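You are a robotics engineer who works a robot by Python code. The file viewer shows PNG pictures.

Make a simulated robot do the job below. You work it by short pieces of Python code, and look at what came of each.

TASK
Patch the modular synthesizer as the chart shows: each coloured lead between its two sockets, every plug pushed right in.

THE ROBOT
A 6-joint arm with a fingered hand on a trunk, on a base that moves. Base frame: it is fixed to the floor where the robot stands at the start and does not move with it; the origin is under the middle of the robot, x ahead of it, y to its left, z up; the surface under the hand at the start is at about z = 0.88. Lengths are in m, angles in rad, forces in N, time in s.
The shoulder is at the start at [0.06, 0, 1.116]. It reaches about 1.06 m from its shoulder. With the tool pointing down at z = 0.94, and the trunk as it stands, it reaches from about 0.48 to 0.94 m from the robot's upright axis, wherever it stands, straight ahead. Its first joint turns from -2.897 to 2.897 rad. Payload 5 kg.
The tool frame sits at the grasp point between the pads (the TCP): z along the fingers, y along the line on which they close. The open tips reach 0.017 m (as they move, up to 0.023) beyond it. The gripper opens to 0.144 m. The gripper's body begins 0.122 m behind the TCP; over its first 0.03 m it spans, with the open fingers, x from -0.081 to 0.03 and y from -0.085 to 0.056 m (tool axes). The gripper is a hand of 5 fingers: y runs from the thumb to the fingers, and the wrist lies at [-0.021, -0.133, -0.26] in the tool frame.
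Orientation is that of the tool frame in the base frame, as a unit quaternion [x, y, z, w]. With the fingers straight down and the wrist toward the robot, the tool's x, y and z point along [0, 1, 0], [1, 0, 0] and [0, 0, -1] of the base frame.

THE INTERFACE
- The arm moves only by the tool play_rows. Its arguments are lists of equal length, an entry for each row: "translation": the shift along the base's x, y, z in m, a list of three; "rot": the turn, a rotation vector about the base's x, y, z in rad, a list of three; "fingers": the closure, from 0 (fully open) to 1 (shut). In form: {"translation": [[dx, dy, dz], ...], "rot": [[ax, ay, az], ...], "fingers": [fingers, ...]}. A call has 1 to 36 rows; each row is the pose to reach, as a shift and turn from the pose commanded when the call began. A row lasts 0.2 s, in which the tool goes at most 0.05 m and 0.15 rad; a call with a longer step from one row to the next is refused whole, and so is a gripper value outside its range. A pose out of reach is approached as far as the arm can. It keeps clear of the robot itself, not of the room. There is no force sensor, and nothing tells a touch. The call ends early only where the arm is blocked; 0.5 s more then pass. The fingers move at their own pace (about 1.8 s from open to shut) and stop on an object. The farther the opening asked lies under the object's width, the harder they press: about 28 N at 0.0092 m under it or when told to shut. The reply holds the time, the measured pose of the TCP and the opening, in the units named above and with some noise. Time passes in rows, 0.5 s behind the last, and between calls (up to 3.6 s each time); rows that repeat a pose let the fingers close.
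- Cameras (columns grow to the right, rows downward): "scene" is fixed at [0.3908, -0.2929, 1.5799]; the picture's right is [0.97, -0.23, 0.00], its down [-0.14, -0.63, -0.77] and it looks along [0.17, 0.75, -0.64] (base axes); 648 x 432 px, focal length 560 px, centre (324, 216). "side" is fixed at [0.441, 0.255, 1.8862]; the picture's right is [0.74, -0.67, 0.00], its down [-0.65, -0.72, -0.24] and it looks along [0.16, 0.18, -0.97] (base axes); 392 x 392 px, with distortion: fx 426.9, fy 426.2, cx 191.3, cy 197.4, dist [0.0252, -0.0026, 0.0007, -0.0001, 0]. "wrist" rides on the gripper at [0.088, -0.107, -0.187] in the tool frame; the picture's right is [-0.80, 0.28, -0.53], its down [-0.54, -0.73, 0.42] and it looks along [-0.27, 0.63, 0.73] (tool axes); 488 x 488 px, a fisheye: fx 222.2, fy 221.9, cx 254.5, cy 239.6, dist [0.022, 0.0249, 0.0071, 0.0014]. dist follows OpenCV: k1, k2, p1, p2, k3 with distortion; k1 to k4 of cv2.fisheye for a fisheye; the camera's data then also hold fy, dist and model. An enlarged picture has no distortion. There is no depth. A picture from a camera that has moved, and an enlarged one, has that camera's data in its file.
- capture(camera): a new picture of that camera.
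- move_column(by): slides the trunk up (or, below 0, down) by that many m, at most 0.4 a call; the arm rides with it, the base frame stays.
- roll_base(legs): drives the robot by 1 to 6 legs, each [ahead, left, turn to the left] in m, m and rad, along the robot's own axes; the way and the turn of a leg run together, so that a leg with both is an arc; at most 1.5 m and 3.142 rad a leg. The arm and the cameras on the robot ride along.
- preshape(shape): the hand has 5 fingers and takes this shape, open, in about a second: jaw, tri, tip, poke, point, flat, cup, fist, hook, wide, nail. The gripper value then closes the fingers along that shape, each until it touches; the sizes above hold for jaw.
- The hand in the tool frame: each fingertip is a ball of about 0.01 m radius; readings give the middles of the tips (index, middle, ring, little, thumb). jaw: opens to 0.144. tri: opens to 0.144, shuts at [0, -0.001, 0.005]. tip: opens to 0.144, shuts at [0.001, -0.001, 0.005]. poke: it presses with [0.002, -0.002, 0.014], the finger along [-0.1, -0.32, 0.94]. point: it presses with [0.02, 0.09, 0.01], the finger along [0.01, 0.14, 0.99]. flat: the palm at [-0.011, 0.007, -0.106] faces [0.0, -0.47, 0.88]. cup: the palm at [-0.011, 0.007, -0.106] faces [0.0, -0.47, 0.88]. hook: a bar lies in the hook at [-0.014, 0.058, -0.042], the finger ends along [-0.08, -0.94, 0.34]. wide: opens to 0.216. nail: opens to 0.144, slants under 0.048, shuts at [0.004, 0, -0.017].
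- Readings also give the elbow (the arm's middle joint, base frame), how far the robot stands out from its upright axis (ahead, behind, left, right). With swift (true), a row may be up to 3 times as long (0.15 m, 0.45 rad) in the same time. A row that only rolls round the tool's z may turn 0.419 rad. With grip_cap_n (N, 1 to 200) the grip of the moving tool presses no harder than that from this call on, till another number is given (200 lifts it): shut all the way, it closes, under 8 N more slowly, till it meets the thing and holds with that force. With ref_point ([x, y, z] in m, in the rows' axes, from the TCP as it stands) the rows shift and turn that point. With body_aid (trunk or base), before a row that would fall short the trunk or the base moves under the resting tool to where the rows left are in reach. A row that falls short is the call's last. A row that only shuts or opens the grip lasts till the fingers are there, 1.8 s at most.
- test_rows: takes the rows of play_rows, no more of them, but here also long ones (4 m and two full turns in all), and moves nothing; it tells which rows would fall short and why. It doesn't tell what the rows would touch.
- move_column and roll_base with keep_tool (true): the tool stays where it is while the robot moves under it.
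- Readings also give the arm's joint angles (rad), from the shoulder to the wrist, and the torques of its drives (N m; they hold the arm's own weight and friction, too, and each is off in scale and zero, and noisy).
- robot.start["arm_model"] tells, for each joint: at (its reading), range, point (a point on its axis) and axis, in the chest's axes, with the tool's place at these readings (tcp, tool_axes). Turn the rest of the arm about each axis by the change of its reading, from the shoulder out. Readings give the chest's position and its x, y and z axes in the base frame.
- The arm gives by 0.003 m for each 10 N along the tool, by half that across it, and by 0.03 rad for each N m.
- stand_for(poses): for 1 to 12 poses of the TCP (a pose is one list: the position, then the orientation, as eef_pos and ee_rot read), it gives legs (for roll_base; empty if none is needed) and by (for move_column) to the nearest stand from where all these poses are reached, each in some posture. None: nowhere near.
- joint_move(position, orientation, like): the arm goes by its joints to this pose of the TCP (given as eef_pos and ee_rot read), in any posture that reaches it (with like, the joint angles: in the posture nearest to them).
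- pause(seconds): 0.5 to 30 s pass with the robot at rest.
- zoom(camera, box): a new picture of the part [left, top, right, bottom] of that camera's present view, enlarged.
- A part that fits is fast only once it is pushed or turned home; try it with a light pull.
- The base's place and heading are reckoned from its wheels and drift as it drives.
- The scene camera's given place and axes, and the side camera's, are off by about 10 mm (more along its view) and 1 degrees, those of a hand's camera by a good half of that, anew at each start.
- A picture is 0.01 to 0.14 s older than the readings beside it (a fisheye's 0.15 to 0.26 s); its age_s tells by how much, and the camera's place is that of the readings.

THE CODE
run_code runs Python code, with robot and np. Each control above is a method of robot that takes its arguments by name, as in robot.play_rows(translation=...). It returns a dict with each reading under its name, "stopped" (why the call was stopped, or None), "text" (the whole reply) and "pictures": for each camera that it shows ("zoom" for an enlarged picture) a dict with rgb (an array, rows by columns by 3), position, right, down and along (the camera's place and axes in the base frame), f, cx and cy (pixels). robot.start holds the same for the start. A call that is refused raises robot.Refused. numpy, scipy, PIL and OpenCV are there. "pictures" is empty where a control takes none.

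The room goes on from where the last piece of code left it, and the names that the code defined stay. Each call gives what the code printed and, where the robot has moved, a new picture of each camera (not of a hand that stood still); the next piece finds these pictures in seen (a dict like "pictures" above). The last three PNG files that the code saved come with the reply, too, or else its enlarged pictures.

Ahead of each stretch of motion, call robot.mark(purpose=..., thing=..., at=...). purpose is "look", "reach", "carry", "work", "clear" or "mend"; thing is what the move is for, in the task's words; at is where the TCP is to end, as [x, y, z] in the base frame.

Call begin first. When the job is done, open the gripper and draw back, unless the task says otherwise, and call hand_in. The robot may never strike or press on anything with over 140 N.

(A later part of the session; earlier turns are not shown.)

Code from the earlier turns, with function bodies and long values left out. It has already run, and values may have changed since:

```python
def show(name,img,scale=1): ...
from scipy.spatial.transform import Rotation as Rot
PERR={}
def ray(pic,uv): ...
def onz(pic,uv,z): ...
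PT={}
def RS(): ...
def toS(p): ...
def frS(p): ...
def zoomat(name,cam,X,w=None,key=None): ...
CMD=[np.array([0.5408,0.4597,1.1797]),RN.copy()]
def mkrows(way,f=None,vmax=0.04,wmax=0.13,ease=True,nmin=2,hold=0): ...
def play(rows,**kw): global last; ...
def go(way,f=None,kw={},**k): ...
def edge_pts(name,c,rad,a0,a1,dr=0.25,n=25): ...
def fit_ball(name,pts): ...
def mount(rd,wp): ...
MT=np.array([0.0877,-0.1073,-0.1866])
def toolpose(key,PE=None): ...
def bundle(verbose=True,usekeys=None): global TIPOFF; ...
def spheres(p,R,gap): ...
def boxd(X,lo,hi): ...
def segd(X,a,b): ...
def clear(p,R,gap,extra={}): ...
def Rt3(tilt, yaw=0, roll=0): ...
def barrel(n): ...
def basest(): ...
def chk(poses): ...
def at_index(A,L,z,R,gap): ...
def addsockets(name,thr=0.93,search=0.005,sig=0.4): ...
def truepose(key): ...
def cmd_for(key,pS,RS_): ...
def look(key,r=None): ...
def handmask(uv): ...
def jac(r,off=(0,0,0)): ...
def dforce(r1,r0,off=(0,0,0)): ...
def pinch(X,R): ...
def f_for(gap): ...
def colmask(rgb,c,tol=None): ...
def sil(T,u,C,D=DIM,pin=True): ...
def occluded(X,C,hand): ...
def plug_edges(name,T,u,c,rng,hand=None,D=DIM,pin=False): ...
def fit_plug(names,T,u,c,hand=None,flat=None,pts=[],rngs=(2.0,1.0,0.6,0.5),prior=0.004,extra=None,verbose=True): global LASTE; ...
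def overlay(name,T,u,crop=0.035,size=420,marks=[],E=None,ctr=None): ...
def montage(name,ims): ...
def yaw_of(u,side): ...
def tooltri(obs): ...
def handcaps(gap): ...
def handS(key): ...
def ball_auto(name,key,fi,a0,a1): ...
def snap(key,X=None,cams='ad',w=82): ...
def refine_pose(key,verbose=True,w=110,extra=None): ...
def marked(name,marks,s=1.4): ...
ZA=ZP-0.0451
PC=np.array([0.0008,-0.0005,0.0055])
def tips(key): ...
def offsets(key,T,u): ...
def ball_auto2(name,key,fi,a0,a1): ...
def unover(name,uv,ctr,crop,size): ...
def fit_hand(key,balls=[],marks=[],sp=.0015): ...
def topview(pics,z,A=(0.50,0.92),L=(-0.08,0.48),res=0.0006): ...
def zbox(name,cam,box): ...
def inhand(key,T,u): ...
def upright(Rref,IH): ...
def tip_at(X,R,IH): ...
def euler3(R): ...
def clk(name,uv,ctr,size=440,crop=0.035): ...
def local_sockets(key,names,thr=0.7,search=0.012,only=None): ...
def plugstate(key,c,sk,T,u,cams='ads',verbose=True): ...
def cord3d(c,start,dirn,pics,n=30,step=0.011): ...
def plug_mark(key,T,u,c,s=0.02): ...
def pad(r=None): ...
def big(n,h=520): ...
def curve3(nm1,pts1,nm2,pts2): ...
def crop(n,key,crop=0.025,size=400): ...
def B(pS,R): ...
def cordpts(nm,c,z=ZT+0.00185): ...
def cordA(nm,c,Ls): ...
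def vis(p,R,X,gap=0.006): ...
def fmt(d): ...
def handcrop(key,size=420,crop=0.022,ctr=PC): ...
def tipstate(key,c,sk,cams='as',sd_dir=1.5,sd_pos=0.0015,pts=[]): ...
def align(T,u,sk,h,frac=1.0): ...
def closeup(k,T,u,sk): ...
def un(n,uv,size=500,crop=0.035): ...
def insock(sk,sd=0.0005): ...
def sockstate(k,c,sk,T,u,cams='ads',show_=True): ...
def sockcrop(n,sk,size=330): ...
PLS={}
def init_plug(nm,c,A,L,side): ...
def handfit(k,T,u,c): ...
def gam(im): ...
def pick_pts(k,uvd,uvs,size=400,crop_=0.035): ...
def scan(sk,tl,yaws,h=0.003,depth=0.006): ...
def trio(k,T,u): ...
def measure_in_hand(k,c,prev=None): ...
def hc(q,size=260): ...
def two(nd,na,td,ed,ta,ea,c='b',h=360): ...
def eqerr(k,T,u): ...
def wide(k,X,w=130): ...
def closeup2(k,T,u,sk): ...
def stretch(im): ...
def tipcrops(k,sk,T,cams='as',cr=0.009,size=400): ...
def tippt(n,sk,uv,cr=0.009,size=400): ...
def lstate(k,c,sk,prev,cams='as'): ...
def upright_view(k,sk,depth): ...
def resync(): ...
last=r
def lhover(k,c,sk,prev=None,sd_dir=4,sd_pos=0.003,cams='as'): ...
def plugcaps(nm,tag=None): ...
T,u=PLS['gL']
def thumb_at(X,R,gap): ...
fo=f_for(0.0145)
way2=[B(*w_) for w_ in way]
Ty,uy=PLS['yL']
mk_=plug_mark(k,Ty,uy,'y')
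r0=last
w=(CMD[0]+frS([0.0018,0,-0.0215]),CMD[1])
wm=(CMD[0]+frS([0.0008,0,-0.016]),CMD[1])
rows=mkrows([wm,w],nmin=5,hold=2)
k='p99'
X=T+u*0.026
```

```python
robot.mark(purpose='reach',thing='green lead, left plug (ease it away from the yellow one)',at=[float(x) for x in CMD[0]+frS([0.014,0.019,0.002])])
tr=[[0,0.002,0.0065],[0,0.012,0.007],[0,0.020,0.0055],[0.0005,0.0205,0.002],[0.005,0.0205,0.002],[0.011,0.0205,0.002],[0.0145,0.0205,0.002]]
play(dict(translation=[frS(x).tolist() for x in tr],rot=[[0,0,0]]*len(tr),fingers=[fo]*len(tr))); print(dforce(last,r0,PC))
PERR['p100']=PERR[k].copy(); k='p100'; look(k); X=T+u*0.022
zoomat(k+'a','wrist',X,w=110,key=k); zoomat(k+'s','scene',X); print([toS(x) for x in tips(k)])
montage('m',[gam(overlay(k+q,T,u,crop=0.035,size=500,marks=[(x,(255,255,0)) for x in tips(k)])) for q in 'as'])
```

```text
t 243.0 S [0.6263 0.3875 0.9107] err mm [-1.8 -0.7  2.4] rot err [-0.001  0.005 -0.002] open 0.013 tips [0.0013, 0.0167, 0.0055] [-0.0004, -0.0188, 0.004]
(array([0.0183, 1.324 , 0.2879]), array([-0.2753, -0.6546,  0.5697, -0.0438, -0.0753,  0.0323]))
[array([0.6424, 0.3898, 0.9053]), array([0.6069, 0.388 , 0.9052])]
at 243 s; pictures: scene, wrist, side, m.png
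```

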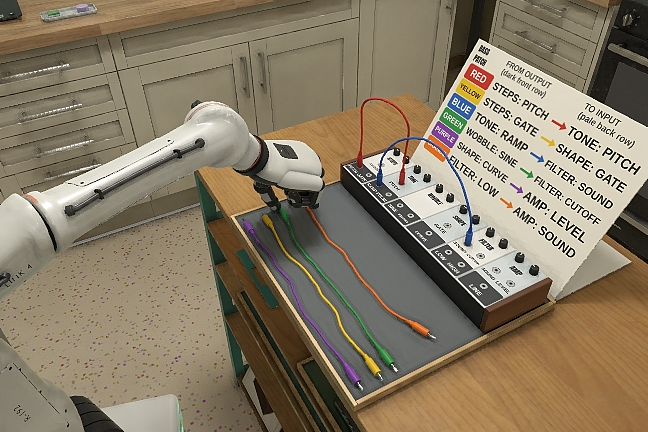

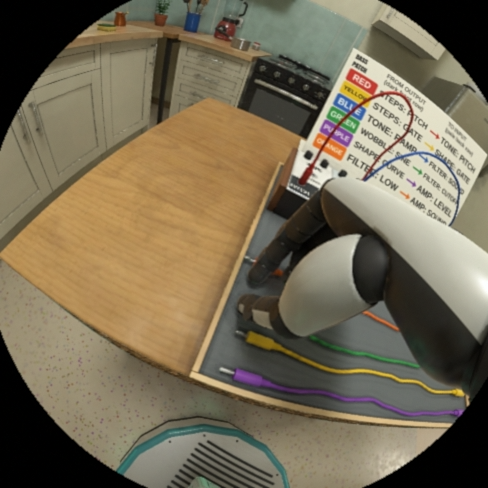

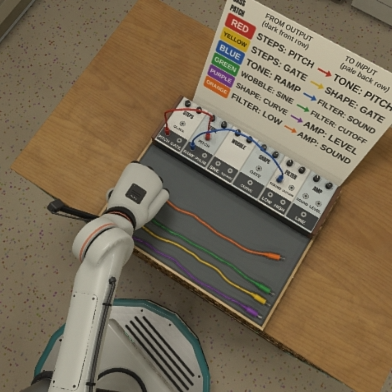

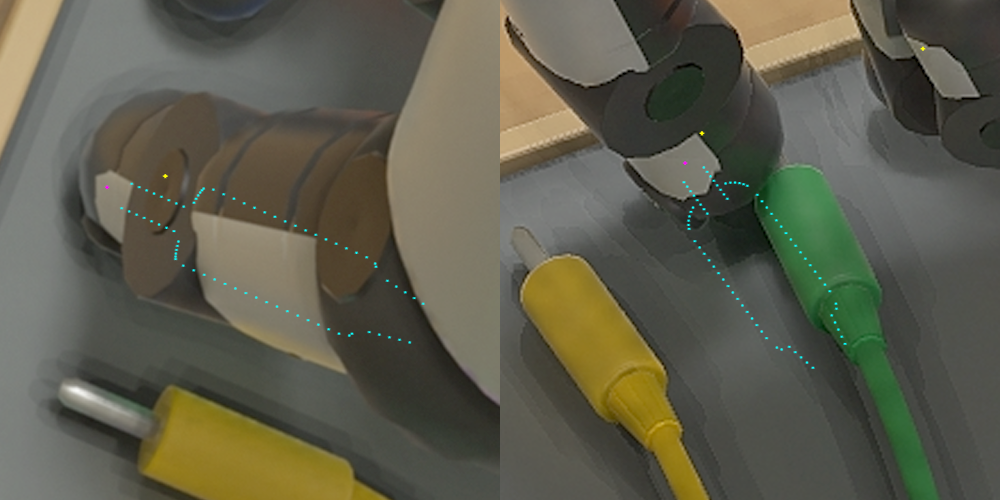

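```python
e0=onz(k+'s',unover(k+'s',np.array([287,180.]),T+u*0.022,0.035,500),ZA); e1=onz(k+'s',unover(k+'s',np.array([365,350.]),T+u*0.022,0.035,500),ZA)
uu=(e1-e0)/np.linalg.norm(e1-e0); print(toS(e0),toS(e1))
T,u=fit_plug([k+'s'],e1-uu*0.049,uu,'g',flat=ZA,rngs=(3,2,1,0.6,0.5)); PLS['gL']=(T,u); yw=yaw_of(u,'L'); print(yw,toS(T+u*0.026))
PLS['yL']=fit_plug([k+'s'],*PLS['yL'],'y',flat=ZA,rngs=(2,1,0.6,0.5))
for s_ in (0.020,0.024,0.028):
    Rg=Rt3(-58,yw,-3.2); Xg=toS(T+u*s_); cl=clear(pinch([Xg[0],Xg[1],0.9005],Rg),Rg,0.0145,extra={**plugcaps('yL'),**plugcaps('oL')}); print(s_,fmt({a:b for a,b in cl.items() if b[0]<20}), 'cam z',(pinch([Xg[0],Xg[1],0.9005],Rg)+Rg@MT).round(3))
Xg=toS(T+u*0.024); pc=toS(CMD[0])
way=[(pc+[0,0,0.014],Rt3(12,0,-1.5)),(pinch([Xg[0],Xg[1],0.925],Rt3(-45,yw*0.8,-3)),Rt3(-45,yw*0.8,-3)),(pinch([Xg[0],Xg[1],0.917],Rg),Rg)]
chk(way+[(pinch([0.615,0.436,0.907],Rt3(-58,0,-3)),Rt3(-58,0,-3))])
show('m',gam(overlay(k+'s',T,u,size=500)))
```

```text
[0.6171 0.3829 0.8962] [0.6107 0.3444 0.8962]
fit {'p100s': 51} med 0.12 mm; tip [0.6186 0.3931 0.8949] u [-0.1545 -0.9874  0.0348] sd mm [0.06 0.33 0.23 0.14 0.14]
-8.894780586100103 [0.6146 0.3674 0.8958]
fit {'p100s': 58} med 0.07 mm; tip [0.5797 0.3912 0.895 ] u [-0.0173 -0.9993  0.0326] sd mm [0.04 0.29 0.23 0.11 0.09]
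0.02 tray:8.4(i20) yLb:2.2(t1) yLp:4.1(t1) yLr:17.4(t10) oLb:3.3(i1) oLp:8.8(i2) oLr:8.9(i1) cam z [0.541 0.597 0.923]
0.024 tray:8.4(i20) yLb:0.7(t1) yLp:3.7(t1) yLr:13.9(t10) oLb:3.8(i1) oLp:9.8(i2) oLr:7.6(i1) cam z [0.54  0.593 0.923]
0.028 tray:8.4(i20) yLb:-0.3(t1) yLp:3.2(t1) yLr:10.6(t10) oLb:4.2(i2) oLp:11.1(i2) oLr:6.9(i1) cam z [0.54  0.589 0.923]
[0.628 0.388 0.922] [-0.71 -0.23  1.83 -0.42  1.01  0.3 ] err 0.0 sv 0.087
[0.616 0.373 0.929] [-1.14  0.21  1.46 -1.67  2.02  0.08] err 0.0 sv 0.102
[0.616 0.374 0.921] [-1.17  0.35  1.4  -1.91  2.23 -0.09] err 0.0001 sv 0.094
[0.615 0.44  0.911] [-1.27  0.41  1.34 -1.87  2.14 -0.07] err 0.0 sv 0.093
at 243 s; pictures: m.png
```

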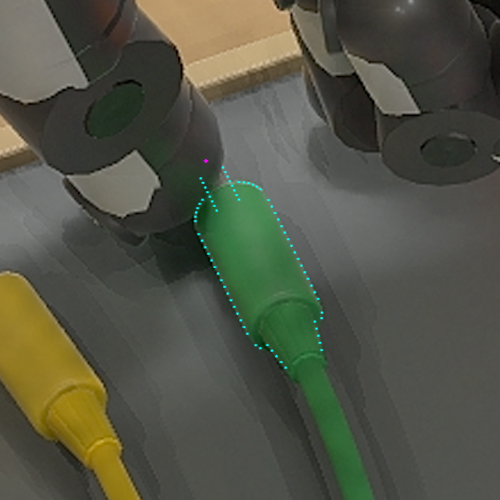

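```python
Rg=Rt3(-60,yw,-3.5); Xg=toS(T+u*0.023)+[0.0025,0.001,0]
way=[(pc+[-0.002,0,0.013],Rt3(10,0,-1.5)),(pinch([Xg[0],Xg[1],0.922],Rt3(-45,yw*0.8,-3)),Rt3(-45,yw*0.8,-3)),(pinch([Xg[0],Xg[1],0.915],Rg),Rg)]
for p_,R_ in way: print(fmt({a:b for a,b in clear(p_,R_,0.0145,extra={**plugcaps('yL'),**plugcaps('oL'),**plugcaps('gL')}).items() if b[0]<10}))
robot.mark(purpose='reach',thing='green lead, left plug',at=[float(x) for x in frS(way[-1][0])])
go([B(*w_) for w_ in way],hold=1)
k='p101'; snap(k,X=T+u*0.026,cams='ads',w=110); handfit(k,T,u,'g'); trio(k,T,u)
```

```text
gLb:9.7(t10)

gLb:8.9(t10)
t 246.4 S [0.6173 0.3746 0.9189] err mm [-1.2 -1.   0.4] rot err [ 0.004 -0.005 -0.003] open 0.0122 tips [0.0013, 0.0167, 0.0055] [0.0003, -0.0179, 0.0047]
no sockets
pinch [0.6158 0.37   0.9162] index [0.6328 0.3675 0.9169] thumb [0.5986 0.3732 0.916 ]
p101 hand perr [ 0.2  0.4 -0.9 -0.   1.4  0.4] res [-1.8  0.7 -1.4  1.2  0.6  2.  -0.   1.4 -2.   2.9]
heights [24.6 23.8]
s [0.0243 0.024 ] offs [ 0.0182 -0.0022  0.0196] [-0.016   0.0032  0.0187] wedge 48.0 pin in tool [ 0.0297 -0.0029 -0.0041] [ 0.5326 -0.006  -0.8464]
at 246 s; pictures: scene, wrist, side, m.png
```

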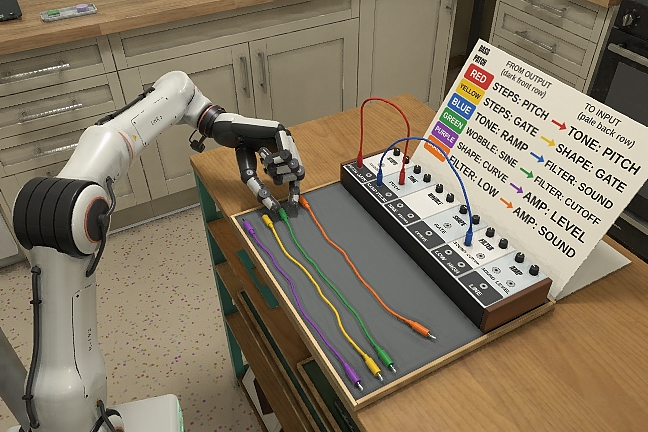

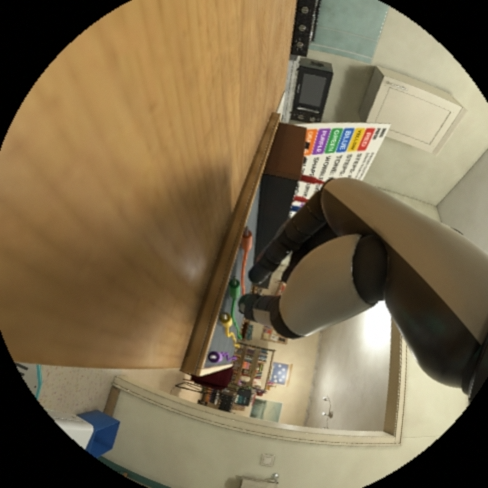

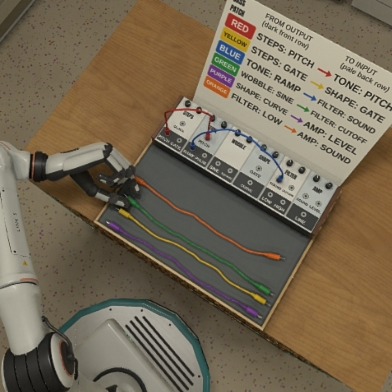

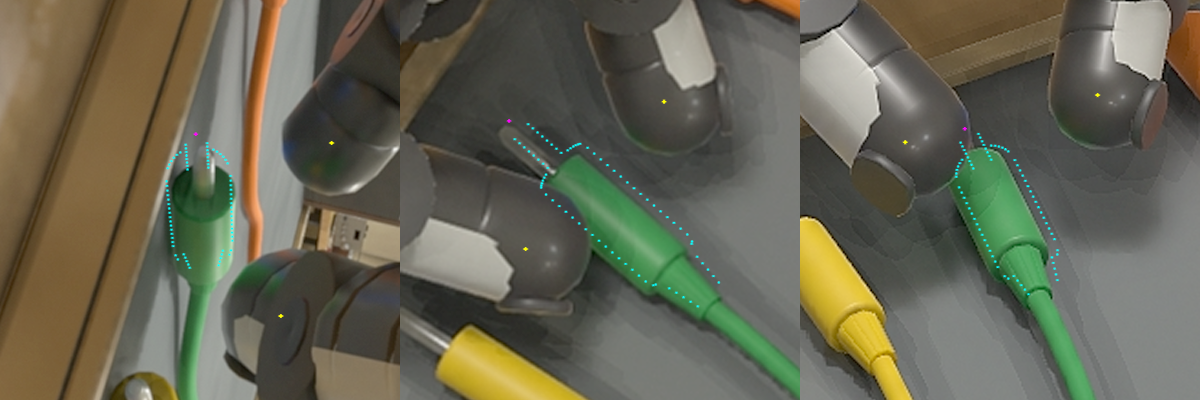

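```python
T,u=fit_plug([k+'s',k+'d'],T+frS([-0.002,0,0]),u,'g',hand=handS(k),flat=ZA,rngs=(3,2,1,0.6,0.5)); PLS['gL']=(T,u); yw=yaw_of(u,'L'); print(yw,toS(T+u*0.026))
handfit(k,T,u,'g'); trio(k,T,u); print([toS(x) for x in tips(k)])
p,R=toolpose(k); print(euler3(RS().T@R))
for dA in (0.001,0.002,0.003):
  for s_ in (0.019,0.023):
    Rg=Rt3(-60,yw,-3.5); Xg=toS(T+u*s_); cl=clear(pinch([Xg[0]+dA,Xg[1],0.9005],Rg),Rg,0.0145,extra={**plugcaps('yL'),**plugcaps('gL')}); print(dA,s_,fmt({a:b for a,b in cl.items() if b[0]<5}))
```

```text
fit {'p101s': 53, 'p101d': 45} med 0.1 mm; tip [0.6162 0.3922 0.8961] u [-0.1451 -0.9893  0.016 ] sd mm [0.04 0.1  0.13 0.12 0.16]
-8.344728124932756 [0.6124 0.3665 0.8965]
p101 hand perr [ 0.7 -0.3 -1.2  0.6  0.3  1.2] res [-0.5  1.4  0.1  1.2 -7.3 -3.1  1.2  2.2 -1.1  0. ]
heights [24.4 23.5]
s [0.0235 0.0229] offs [ 0.0207 -0.0027  0.0186] [-0.0135  0.0023  0.0177] wedge 46.9 pin in tool [ 0.0279 -0.0056 -0.0044] [ 0.5165 -0.0136 -0.8562]
[array([0.6335, 0.3662, 0.9151]), array([0.5994, 0.3718, 0.9142])]
[-59.8  -9.1  -3.6]
0.001 0.019 tray:4.0(cam0) yLb:1.2(t1) yLp:2.9(t1) gLb:1.6(t10)
0.001 0.023 tray:4.0(cam0) yLb:-0.3(t1) yLp:2.5(t1) gLb:1.6(t10)
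0.002 0.019 tray:4.0(cam0) yLb:2.0(t1) yLp:3.6(t1) gLb:0.6(t10)
0.002 0.023 tray:4.0(cam0) yLb:0.5(t1) yLp:3.2(t1) gLb:0.6(t10)
0.003 0.019 tray:4.0(cam0) yLb:2.9(t1) yLp:4.4(t1) gLb:-0.3(t10) gLp:4.1(t10)
0.003 0.023 tray:4.0(cam0) yLb:1.4(t1) yLp:3.9(t1) gLb:-0.3(t10)
at 246 s; pictures: m.png
```

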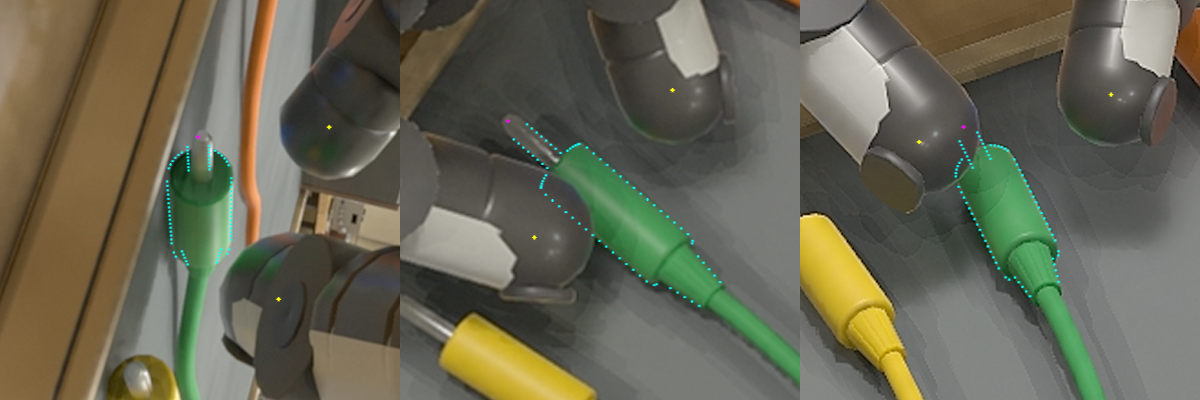

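```python
Rg=Rt3(-60,yw,-3.3); Xg=toS(T+u*0.0215)+[0.0015,0,0]; r0=last
wm=cmd_for(k,pinch([Xg[0],Xg[1],0.907],Rg),Rg); w=cmd_for(k,pinch([Xg[0],Xg[1],0.8980],Rg),Rg)
go([wm,w],nmin=4); print(dforce(last,r0,PC))
PERR['p102']=PERR[k].copy(); k='p102'; snap(k,X=T+u*0.026,cams='ads',w=110)
T,u=fit_plug([k+'s',k+'d'],T,u,'g',hand=handS(k),flat=ZA,rngs=(2,1,0.6,0.5)); handfit(k,T,u,'g'); trio(k,T,u)
```

```text
t 247.6 S [0.6165 0.3747 0.9035] err mm [ 0.  -2.2  1.9] rot err [-0.004 -0.003 -0.002] open 0.0149 tips [0.0013, 0.0167, 0.0055] [-0.0023, -0.0178, 0.0048]
(array([0.4919, 1.2041, 3.3366]), array([ 0.0747, -1.1588,  0.4138,  0.0199, -0.0053,  0.1746]))
no sockets
pinch [0.6158 0.3724 0.8984] index [0.6328 0.3702 0.899 ] thumb [0.5984 0.374  0.9005]
fit {'p102s': 45, 'p102d': 52} med 0.11 mm; tip [0.6161 0.392  0.8966] u [-0.1395 -0.9902 -0.0045] sd mm [0.04 0.08 0.13 0.13 0.17]
p102 hand perr [ 0.2 -2.6 -0.6  0.2  0.  -1. ] res [ 0.2  3.8 -0.8 -3.1  0.   1.4 -0.8 -0.2 -0.7  0.4]
heights [ 8.7 10.1]
s [0.0229 0.0238] offs [ 0.0183 -0.0026  0.0029] [-0.016   0.0022  0.0044] wedge 12.1 pin in tool [ 0.0139 -0.002  -0.0123] [ 0.4903 -0.0057 -0.8715]
at 248 s; pictures: scene, wrist, side, m.png
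```

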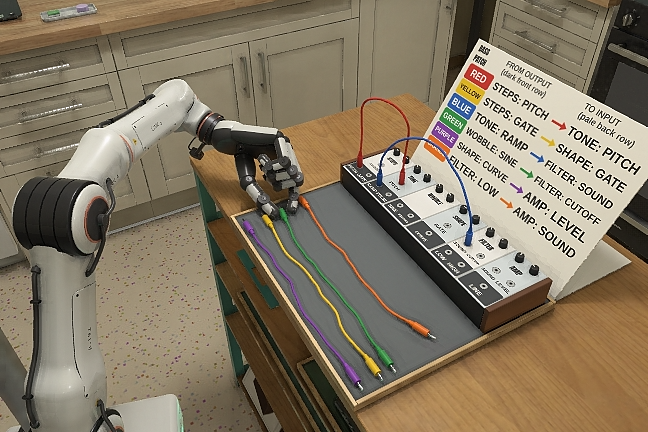

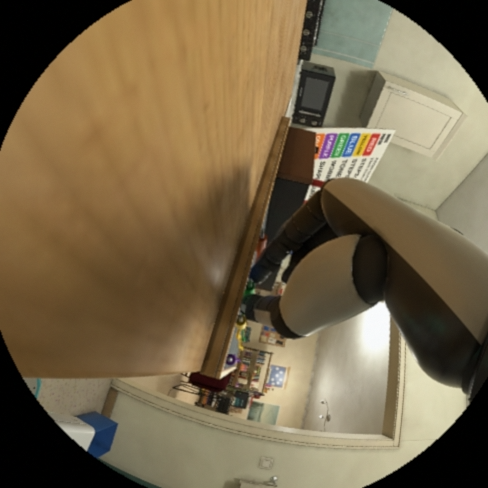

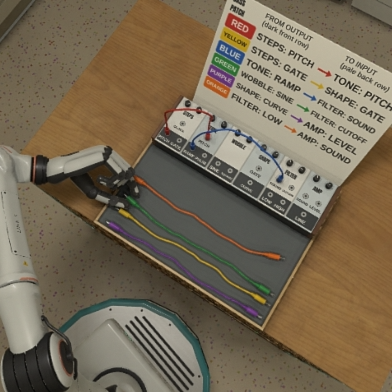

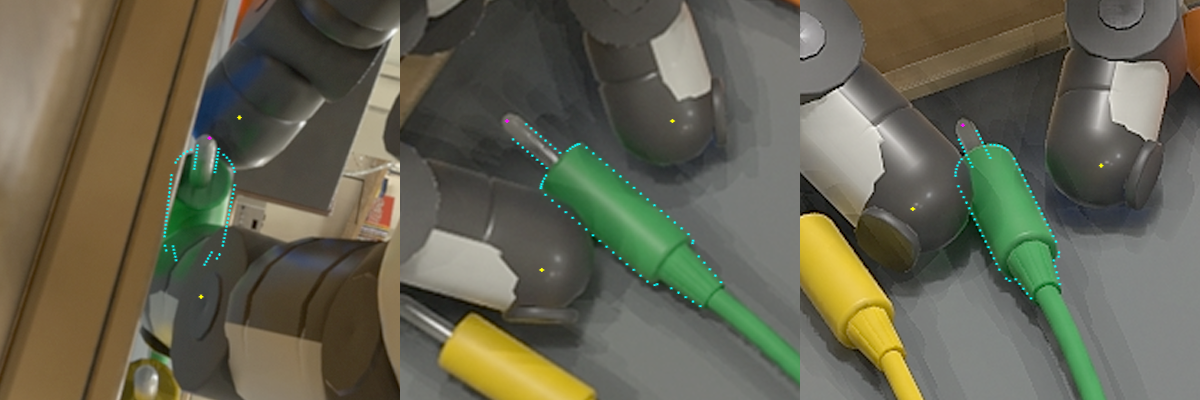

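```python
play(dict(translation=[[0,0,0]],rot=[[0,0,0]],fingers=[1.0]),grip_cap_n=7); print('pad',pad())
if pad()>0.0235:
    c0=CMD[0].copy(); Rz=Rot.from_euler('z',6,degrees=True).as_matrix(); Rn=Rz@CMD[1]
    robot.mark(purpose='carry',thing='green lead, left plug onto the tray rim for a square grip',at=[float(x) for x in c0+frS([0.004,0.067,0.004])])
    way=[(c0+frS([0,0.004,0.010]),CMD[1]),(c0+frS([0.003,0.060,0.0105]),Rn),(c0+frS([0.004,0.067,0.004]),Rn)]
    go(way,vmax=0.018); print('pad',pad())
PERR['p103']=PERR[k].copy(); k0=k; IH=inhand(k,T,u); k='p103'; look(k); p,R=toolpose(k); T,u=p+R@IH[0],R@IH[1]
for q,cam in (('d','side'),('s','scene')): zoomat(k+q,cam,T+u*0.026,w=66 if q=='d' else None)
zoomat(k+'a','wrist',T+u*0.026,w=110,key=k)
T,u=fit_plug([k+'s',k+'d'],T,u,'g',hand=handS(k),rngs=(4,3,2,1,0.6,0.5),prior=0.006); eqerr(k,T,u); trio(k,T,u)
```

```text
t 248.3 S [0.6164 0.375  0.9039] err mm [-0.  -2.   2.3] rot err [-0.005 -0.002 -0.001] open 0.0032 tips [0.0018, 0.0137, 0.0057] [-0.0023, -0.0149, 0.0052]
pad 0.0286
t 249.9 S [0.6175 0.4429 0.9071] err mm [-2.9 -1.1  1.5] rot err [ 0.    -0.009 -0.007] open 0.0037 tips [0.0016, 0.0119, 0.006] [-0.0005, -0.0136, 0.0049]
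pad 0.0255
fit {'p103s': 39, 'p103d': 35} med 0.1 mm; tip [0.6191 0.4588 0.8971] u [-0.0172 -0.9994  0.0308] sd mm [0.06 0.13 0.12 0.13 0.14]
s 0.0241 outward 4.8 mm, toward index 1.9 mm, skew 1.3
at 250 s; pictures: scene, wrist, side, m.png
```

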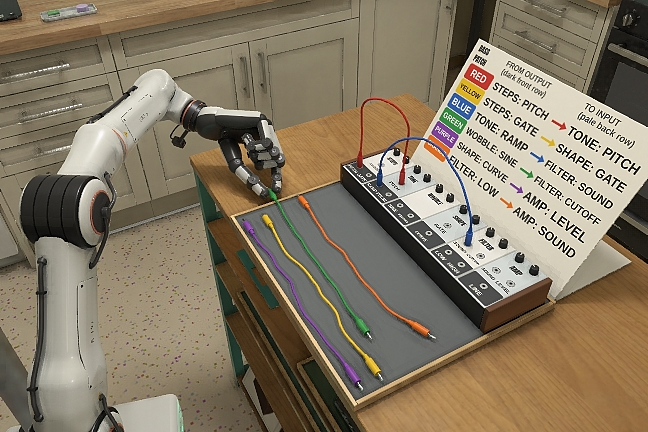

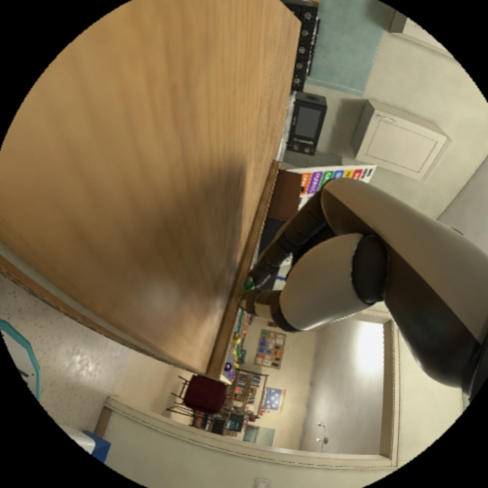

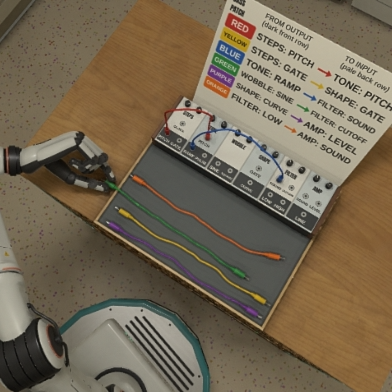

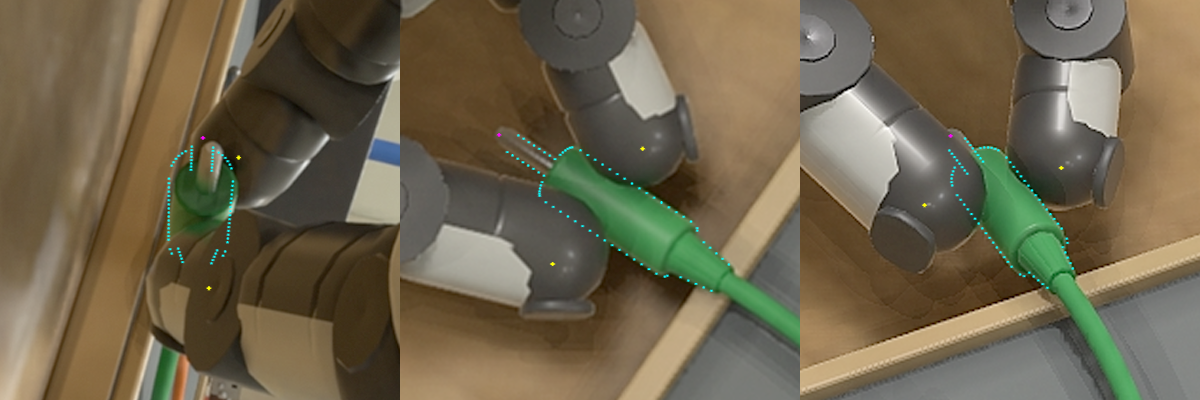

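```python
fo=f_for(0.018); Xg=toS(T+u*0.031); Rg=Rt3(16,0,0); Rm=Rt3(-50,-1,-2)
way=[cmd_for(k,pinch([Xg[0],Xg[1]+0.005,0.917],Rm),Rm),cmd_for(k,pinch([Xg[0],Xg[1],0.922],Rt3(0,0,0)),Rt3(0,0,0)),cmd_for(k,pinch([Xg[0],Xg[1],0.918],Rg),Rg)]
rows=mkrows(way,f=fo,hold=1)
rows['translation']=[[0,0,-0.001]]+rows['translation']; rows['rot']=[[0,0,0]]+rows['rot']; rows['fingers']=[fo]*len(rows['rot'])
robot.mark(purpose='reach',thing='green lead, left plug (plugging grip)',at=[float(x) for x in way[-1][0]])
play(rows)
k='p104'; snap(k,X=frS([Xg[0],0.435,0.893]),cams='ads',w=100)
montage('m',[gam(overlay(k+q,None,None,ctr=frS([Xg[0],0.435,0.893]),crop=0.04,size=440,marks=[(x,(255,255,0)) for x in tips(k)])) for q in 'ads'])
```

```text
t 252.7 S [0.6187 0.4278 0.923 ] err mm [-3.  -1.3  0.8] rot err [-0.002  0.003  0.001] open 0.0161 tips [0.001, 0.0187, 0.0052] [0.0001, -0.0198, 0.0054]
no sockets
pinch [0.6188 0.4298 0.9172] index [0.6379 0.43   0.9176] thumb [0.5995 0.4289 0.917 ]
at 253 s; pictures: scene, wrist, side, m.png
```

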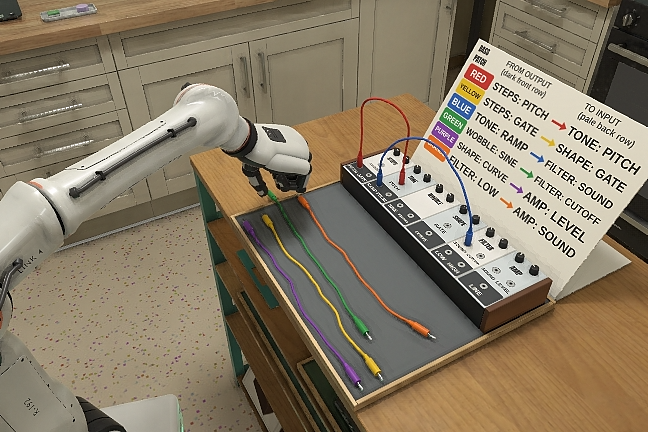

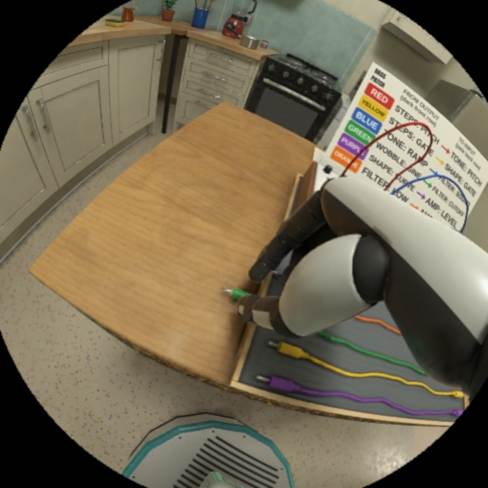

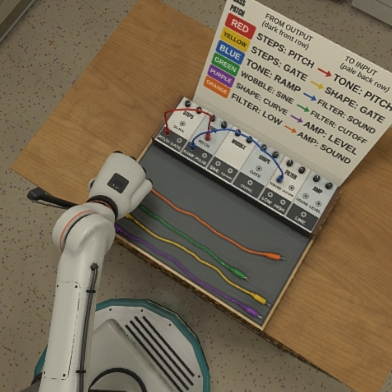

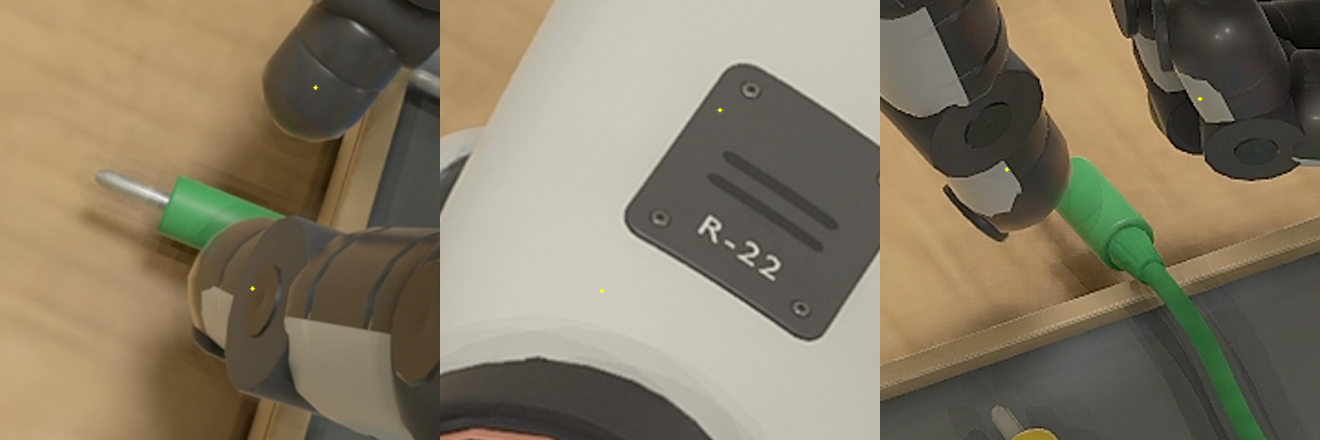

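```python
zoomat('yLs','scene',PLS['yL'][0]+PLS['yL'][1]*0.026); PLS['yL']=fit_plug(['yLs'],*PLS['yL'],'y',flat=ZA,rngs=(2,1,0.6,0.5),prior=0.001)
mk_=plug_mark(k,*PLS['yL'],'y'); fit_hand(k,[(k+'s',4,20,150)],[mk_])
c_=frS([Xg[0],0.435,0.893])
e1=onz(k+'s',unover(k+'s',np.array([272,270.]),c_,0.04,440),0.8975); print(toS(e1))
t0,d0=ray(k+'a',unover(k+'a',np.array([101,178.]),c_,0.04,440)); 
from scipy.optimize import brentq
ls=np.linspace(0.15,0.3,600); Xs=t0+ls[:,None]*d0; dd=np.linalg.norm(Xs-e1,axis=1); i=np.where(np.diff(np.sign(dd-0.0485)))[0]; print(dd.min(),[toS(Xs[j]) for j in i])
best=None
for pit in (0,8,15,22):
    uu=frS([-0.03,-np.cos(np.radians(pit)),np.sin(np.radians(pit))]); uu/=np.linalg.norm(uu)
    T,u=fit_plug([k+'s',k+'a'],e1-uu*0.049,uu,'g',hand=handS(k),rngs=(3,2,1,0.6,0.5),prior=0.01)
    if pit==15: keep=(T,u)
T,u=keep; trio(k,T,u)
```

```text
fit {'yLs': 58} med 0.06 mm; tip [0.5797 0.3912 0.8951] u [-0.0167 -0.9994  0.0318] sd mm [0.04 0.27 0.21 0.1  0.09]
p104 hand perr [ 0.8  0.4 -0.4 -0.1 -0.8  1.9] res [ 1.9 -1.1  0.3 -0.7]
[0.6186 0.4119 0.8975]
0.04616431448474991 [array([0.6094, 0.4582, 0.9088]), array([0.6217, 0.4576, 0.8817])]
fit {'p104s': 35, 'p104a': 31} med 0.08 mm; tip [0.6058 0.4468 0.9179] u [ 0.4463 -0.3499 -0.8236] sd mm [0.1  0.21 0.3  2.81 2.05]
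fit {'p104s': 47, 'p104a': 29} med 0.09 mm; tip [0.6178 0.458  0.8928] u [-0.0175 -0.9875  0.1564] sd mm [0.05 0.06 0.11 0.15 0.12]
fit {'p104s': 47, 'p104a': 29} med 0.09 mm; tip [0.6178 0.458  0.8928] u [-0.0175 -0.9875  0.1565] sd mm [0.05 0.06 0.11 0.15 0.12]
fit {'p104s': 48, 'p104a': 29} med 0.11 mm; tip [0.6188 0.4576 0.8908] u [-0.0465 -0.976   0.2129] sd mm [0.06 0.06 0.12 0.15 0.14]
at 253 s; pictures: m.png
```

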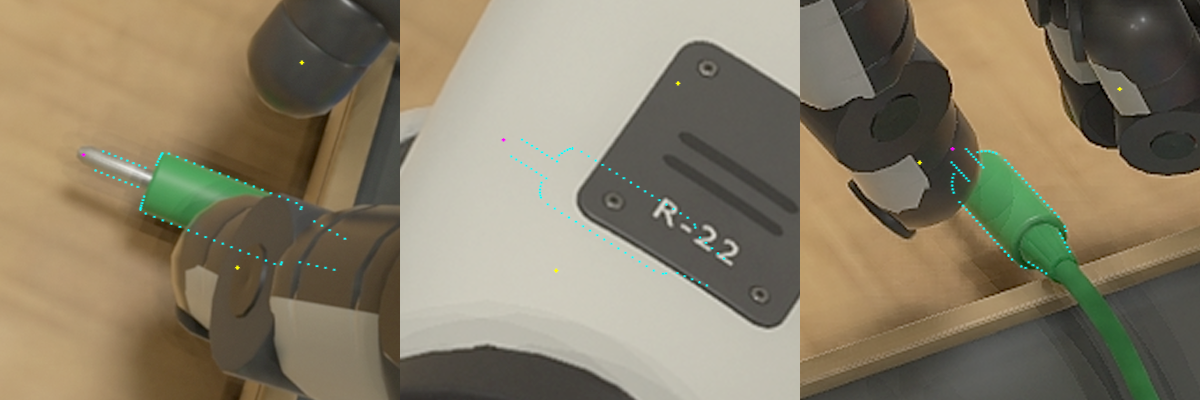

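```python
T=T+frS([0.0004,0,-0.0008]); u=frS([-0.03,-0.983,0.18]); u/=np.linalg.norm(u); yw=yaw_of(u,'L')
Rg=Rt3(25,yw,0); Xg=toS(T+u*0.0305); pg=pinch(Xg+[0,0,-0.0008],Rg)
IH=(Rg.T@(toS(T)-pg),Rg.T@toS(u)); print(IH,Xg); sk='SINE'
scan(sk,-55,[20,35,50,65,80,95])
for yi in (35,50,80):
    Ri=upright(Rt3(-55,yi,0),IH); ph=tip_at(toS(PT[sk])+[0,0,0.008],Ri,IH)
    chk([(pg,Rg),(pg+[0.005,-0.01,0.035],Rt3(15,yi*0.1,0)),(np.array([0.72,0.29,1.01]),Rt3(-30,yi*0.8,0)),(ph+[-0.01,0,0.012],Ri),(ph,Ri)]); print()
```

```text
(array([ 0.026 , -0.0005,  0.0224]), array([-0.8154, -0.    , -0.5789])) [0.6172 0.4281 0.8975]
20 s:7.0(t10) d:-7.0(t10) a:19.0(t10) | synth:13.4(t10) TPITCH:5.7(i2) RAMP:12.2(i3) maxA 0.832 [-0.75  0.11  1.52 -1.36  1.17 -0.17] 0.0 0.093
35 s:5.0(t10) d:-6.0(t1) a:19.0(t10) | synth:13.4(t10) TPITCH:15.5(i2) RAMP:3.2(i2) maxA 0.82 [-0.67 -0.03  1.69 -1.12  0.82 -0.3 ] 0.0 0.081
50 s:4.0(t10) d:-4.0(t1) a:19.0(t10) | synth:13.4(t10) TPITCH:22.9(i1) RAMP:4.2(i2) maxA 0.812 [-0.54 -0.13  1.79 -0.6   0.52 -0.77] 0.0 0.052
65 s:4.0(t1) d:-2.0(t1) a:19.0(t10) | synth:13.4(t10) RAMP:13.6(i2) maxA 0.808 [-0.39 -0.16  1.82  0.29  0.51 -1.77] 0.0 0.05
80 s:3.0(t1) d:1.0(t1) a:19.0(t10) | synth:13.4(t10) RAMP:23.3(i2) maxA 0.803 [-0.23 -0.12  1.78  0.69  0.82 -2.46] 0.0 0.076
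95 s:-2.0(body) d:-9.0(l1) a:19.0(t10) | synth:13.4(t10) maxA 0.802 [-0.11 -0.01  1.67  0.72  1.2  -2.86] 0.0 0.095
[0.618 0.425 0.901] [-0.69 -0.28  1.97 -0.14  0.81  0.35] err 0.0001 sv 0.075
[0.623 0.415 0.936] [-0.72 -0.21  1.78 -0.32  1.04  0.21] err 0.0001 sv 0.077
[0.72 0.29 1.01] [-0.68 -0.03  1.44 -0.75  1.21 -0.51] err 0.0 sv 0.099
[0.777 0.24  0.996] [-0.68 -0.06  1.67 -1.1   0.86 -0.35] err 0.0 sv 0.084
[0.787 0.24  0.984] [-0.67 -0.03  1.67 -1.11  0.83 -0.32] err 0.0 sv 0.082

[0.618 0.425 0.901] [-0.69 -0.28  1.97 -0.14  0.81  0.35] err 0.0001 sv 0.075
[0.623 0.415 0.936] [-0.71 -0.21  1.77 -0.29  1.04  0.16] err 0.0001 sv 0.077
[0.72 0.29 1.01] [-0.6  -0.08  1.49 -0.49  1.11 -0.8 ] err 0.0 sv 0.099
[0.776 0.239 0.996] [-0.55 -0.16  1.77 -0.59  0.57 -0.81] err 0.0 sv 0.056
[0.786 0.239 0.984] [-0.54 -0.13  1.78 -0.59  0.53 -0.78] err 0.0 sv 0.053

[0.618 0.425 0.901] [-0.69 -0.28  1.97 -0.14  0.81  0.35] err 0.0001 sv 0.075
[0.623 0.415 0.936] [-0.69 -0.2   1.77 -0.23  1.04  0.07] err 0.0 sv 0.077
[0.72 0.29 1.01] [-0.42 -0.08  1.5   0.01  1.15 -1.53] err 0.0 sv 0.098
[0.775 0.238 0.996] [-0.23 -0.15  1.76  0.65  0.85 -2.43] err 0.0 sv 0.082
[0.785 0.238 0.984] [-0.23 -0.12  1.77  0.68  0.83 -2.45] err 0.0 sv 0.08
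at 253 s; pictures: none, as the robot has not moved
```

```python
w=cmd_for(k,pg+[0.0003,0,0],Rg); wm=cmd_for(k,pg+[0.0003,-0.001,0.009],Rt3(23,yw,0))
go([wm,w],nmin=4,hold=1)
PERR['p105']=PERR[k].copy(); k='p105'; look(k); X=T+u*0.026
zoomat(k+'a','wrist',X,w=100,key=k); zoomat(k+'s','scene',X); zoomat(k+'d','side',X,w=66)
mk_=plug_mark(k,*PLS['yL'],'y'); fit_hand(k,[(k+'s',4,20,150)],[mk_])
T2,u2=fit_plug([k+'s',k+'a'],T,u,'g',hand=handS(k),rngs=(2,1,0.6,0.5),prior=0.003); eqerr(k,T2,u2); eqerr(k,T,u); trio(k,T2,u2)
```

```text
t 253.9 S [0.6178 0.4246 0.9024] err mm [-1.4 -1.7  0.8] rot err [ 0.006  0.004 -0.005] open 0.0161 tips [0.001, 0.0187, 0.0052] [0.0001, -0.0198, 0.0054]
p105 hand perr [ 0.6 -0.7  0.9 -0.2 -0.9 -1. ] res [-1.   0.7 -0.   0.4]
fit {'p105s': 8, 'p105a': 58} med 0.04 mm; tip [0.6204 0.4582 0.8881] u [-0.0086 -0.9917  0.1279] sd mm [0.36 0.14 0.76 0.6  0.46]
s 0.0316 outward 5.2 mm, toward index 2.1 mm, skew 0.6
s 0.0310 outward -0.3 mm, toward index -0.7 mm, skew -0.6
at 254 s; pictures: scene, wrist, side, m.png
```

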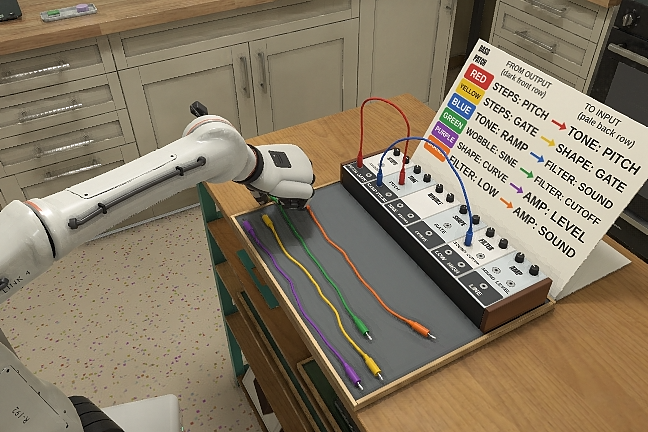

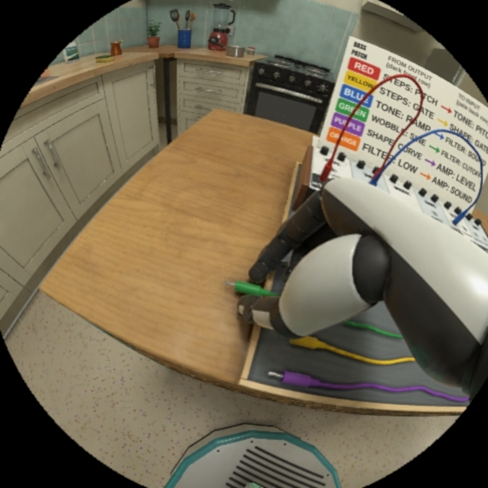

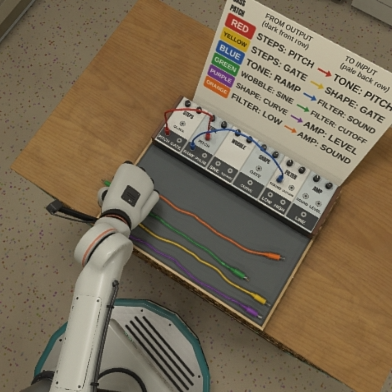

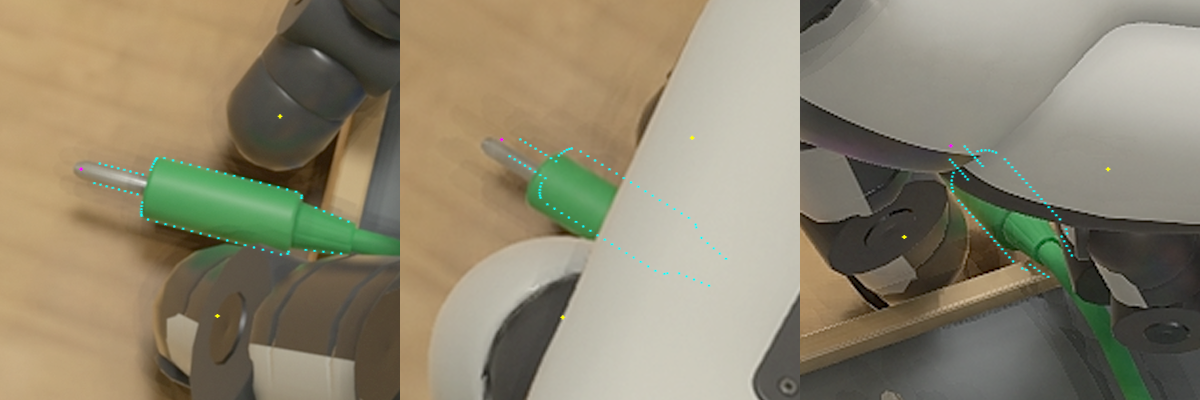

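```python
T2,u2=fit_plug([k+'s',k+'a',k+'d'],T,u,'g',hand=None,rngs=(1.5,1,0.6,0.5),prior=0.002); eqerr(k,T2,u2); trio(k,T2,u2); print(yaw_of(u2,'L'))
```

```text
fit {'p105s': 15, 'p105a': 58, 'p105d': 28} med 0.16 mm; tip [0.6173 0.4581 0.8942] u [ 0.0225 -0.9973  0.0703] sd mm [0.13 0.13 0.34 0.55 0.43]
s 0.0308 outward 0.9 mm, toward index 0.1 mm, skew 2.4
1.2939200476855093
at 254 s; pictures: m.png
```

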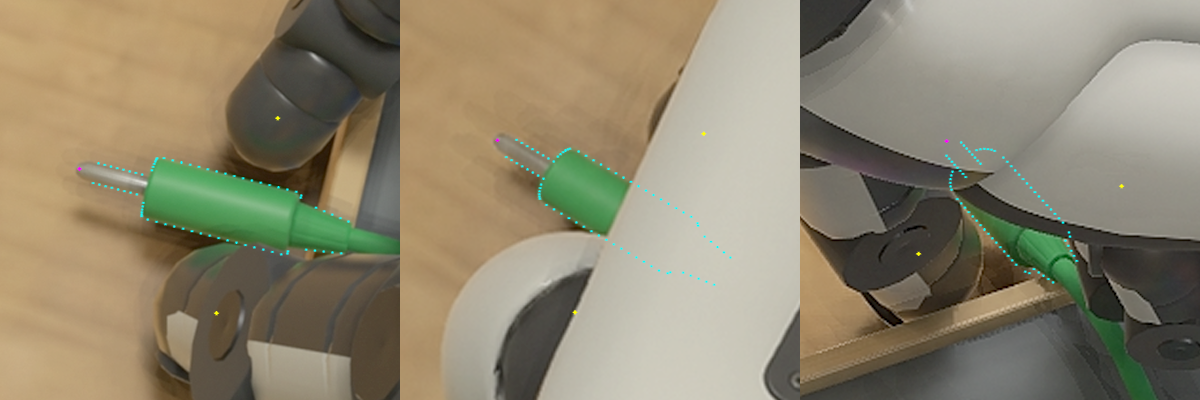

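```python
T=(T+T2)/2; u=(u+u2)/np.linalg.norm(u+u2)
go([(CMD[0]+[0,0,-0.0007],CMD[1])],f=1.0,nmin=1,ease=False,kw=dict(grip_cap_n=6)); print('pad',pad())
PERR['p106']=PERR[k].copy(); k='p106'; look(k); X=T+u*0.026
zoomat(k+'a','wrist',X,w=100,key=k); zoomat(k+'s','scene',X); zoomat(k+'d','side',X,w=66)
u0=u.copy(); T,u=fit_plug([k+'s',k+'a',k+'d'],T,u,'g',hand=None,rngs=(2,1,0.6,0.5),prior=0.002,extra=lambda a,b:(b-u0)/0.03); eqerr(k,T,u); trio(k,T,u); IH=inhand(k,T,u); print(IH)
```

```text
t 255.0 S [0.6176 0.4247 0.9025] err mm [-1.6 -1.6  1.6] rot err [ 0.001 -0.    -0.003] open 0.0071 tips [0.0008, 0.0136, 0.0062] [-0.0001, -0.0142, 0.0046]
pad 0.0278
fit {'p106s': 4, 'p106a': 39, 'p106d': 27} med 0.09 mm; tip [0.6184 0.4575 0.8945] u [-0.0095 -0.9902  0.1391] sd mm [0.11 0.09 0.27 0.41 0.3 ]
s 0.0303 outward -1.5 mm, toward index 0.1 mm, skew -1.8
(array([ 0.0264, -0.001 ,  0.0218]), array([-0.8358,  0.0272, -0.5483]))
at 255 s; pictures: scene, wrist, side, m.png
```

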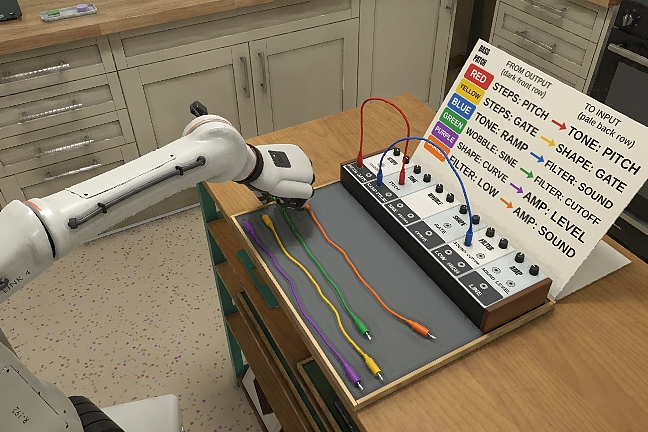

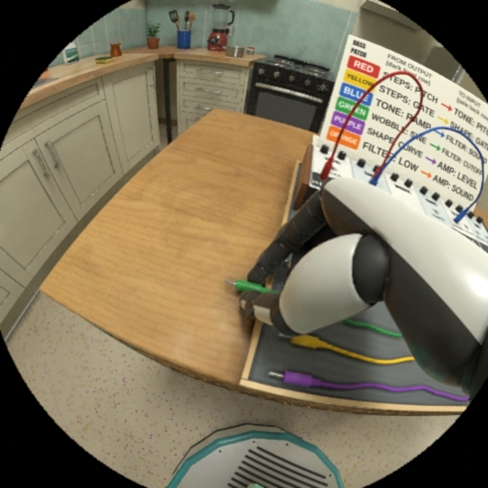

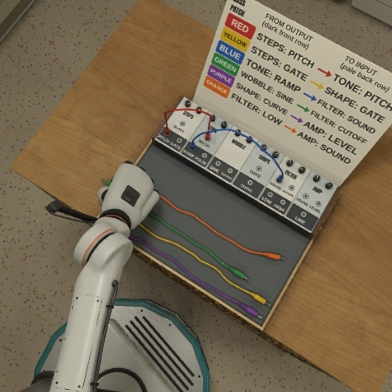

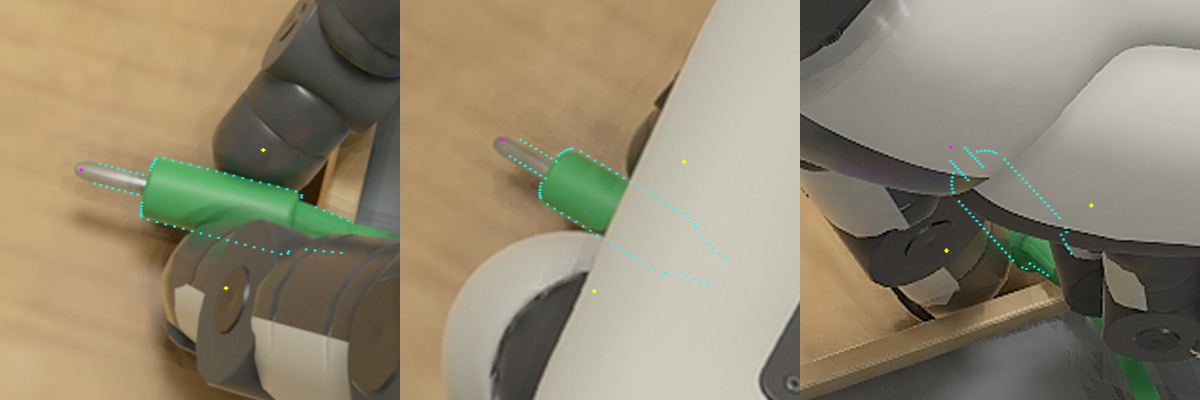

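```python
def carry(k,sk,yi,tl,mids,h=0.009,thing='',run=True):
    Ri=upright(Rt3(tl,yi,0),IH); ph=tip_at(toS(PT[sk])+[0,0,h],Ri,IH)
    way=mids+[(ph-Ri[:,2]*np.array([1,1,0])*0.012+[0,0,0.014],Ri),(ph,Ri)]
    chk(way); print(euler3(Ri))
    for p_,R_ in way: print(fmt({a:b for a,b in clear(p_,R_,0.006).items() if b[0]<20}),'| tip',np.round(p_+R_@IH[0],3))
    if run:
        w=[cmd_for(k,*w_) for w_ in way]; robot.mark(purpose='carry',thing=thing,at=[float(x) for x in w[-1][0]]); go(w,hold=1); print('pad',pad())
    return way
p,R=toolpose(k); pS=toS(p)
way=carry(k,'SINE',75,-57,[(pS+[0.004,-0.008,0.03],Rt3(19,4,0)),(np.array([0.715,0.29,1.005]),Rt3(-30,58,0))],thing='green lead, first plug to SINE')
k0=k; k='p107'; T,u=lhover(k,'g',sk,prev=None,cams='ads')
```

```text
[0.622 0.416 0.933] [-0.68 -0.23  1.82 -0.2   0.98  0.16] err 0.0 sv 0.077
[0.715 0.29  1.005] [-0.47 -0.11  1.54 -0.09  1.09 -1.34] err 0.0 sv 0.093
[0.775 0.24  0.998] [-0.28 -0.19  1.82  0.66  0.68 -2.31] err 0.0 sv 0.066
[0.785 0.238 0.984] [-0.27 -0.16  1.83  0.71  0.66 -2.36] err 0.0 sv 0.065
[-56.7  75.   -1.6]
 | tip [0.619 0.448 0.921]
 | tip [0.704 0.295 0.973]
 | tip [0.779 0.239 0.964]
 | tip [0.788 0.237 0.95 ]
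t 259.3 S [0.7836 0.2369 0.9849] err mm [-2.1 -2.7  2.6] rot err [ 0.003 -0.    -0.001] open 0.0069 tips [0.0008, 0.0136, 0.0062] [-0.0001, -0.0142, 0.0046]
pad 0.0278
PULSE 0.89; SINE 0.83; SQUARE 0.85; p107 hand perr [ 2.   1.5 -2.1  7.9  2.7 -1.2] res []
fit {'p107a': 36, 'p107d': 10, 'p107s': 17} med 0.08 mm; tip [0.7865 0.237  0.9482] u [0.0493 0.0134 0.9987] sd mm [0.3  0.18 0.06 0.19 0.35]
tip-socket mm [-1.82  0.44  6.88] predicted [0.55 1.29 6.76] lean deg [2.8 0.8]
s 0.0303 outward -2.2 mm, toward index -0.4 mm, skew 0.2
at 259 s; pictures: scene, wrist, side, m.png, m2.png
```

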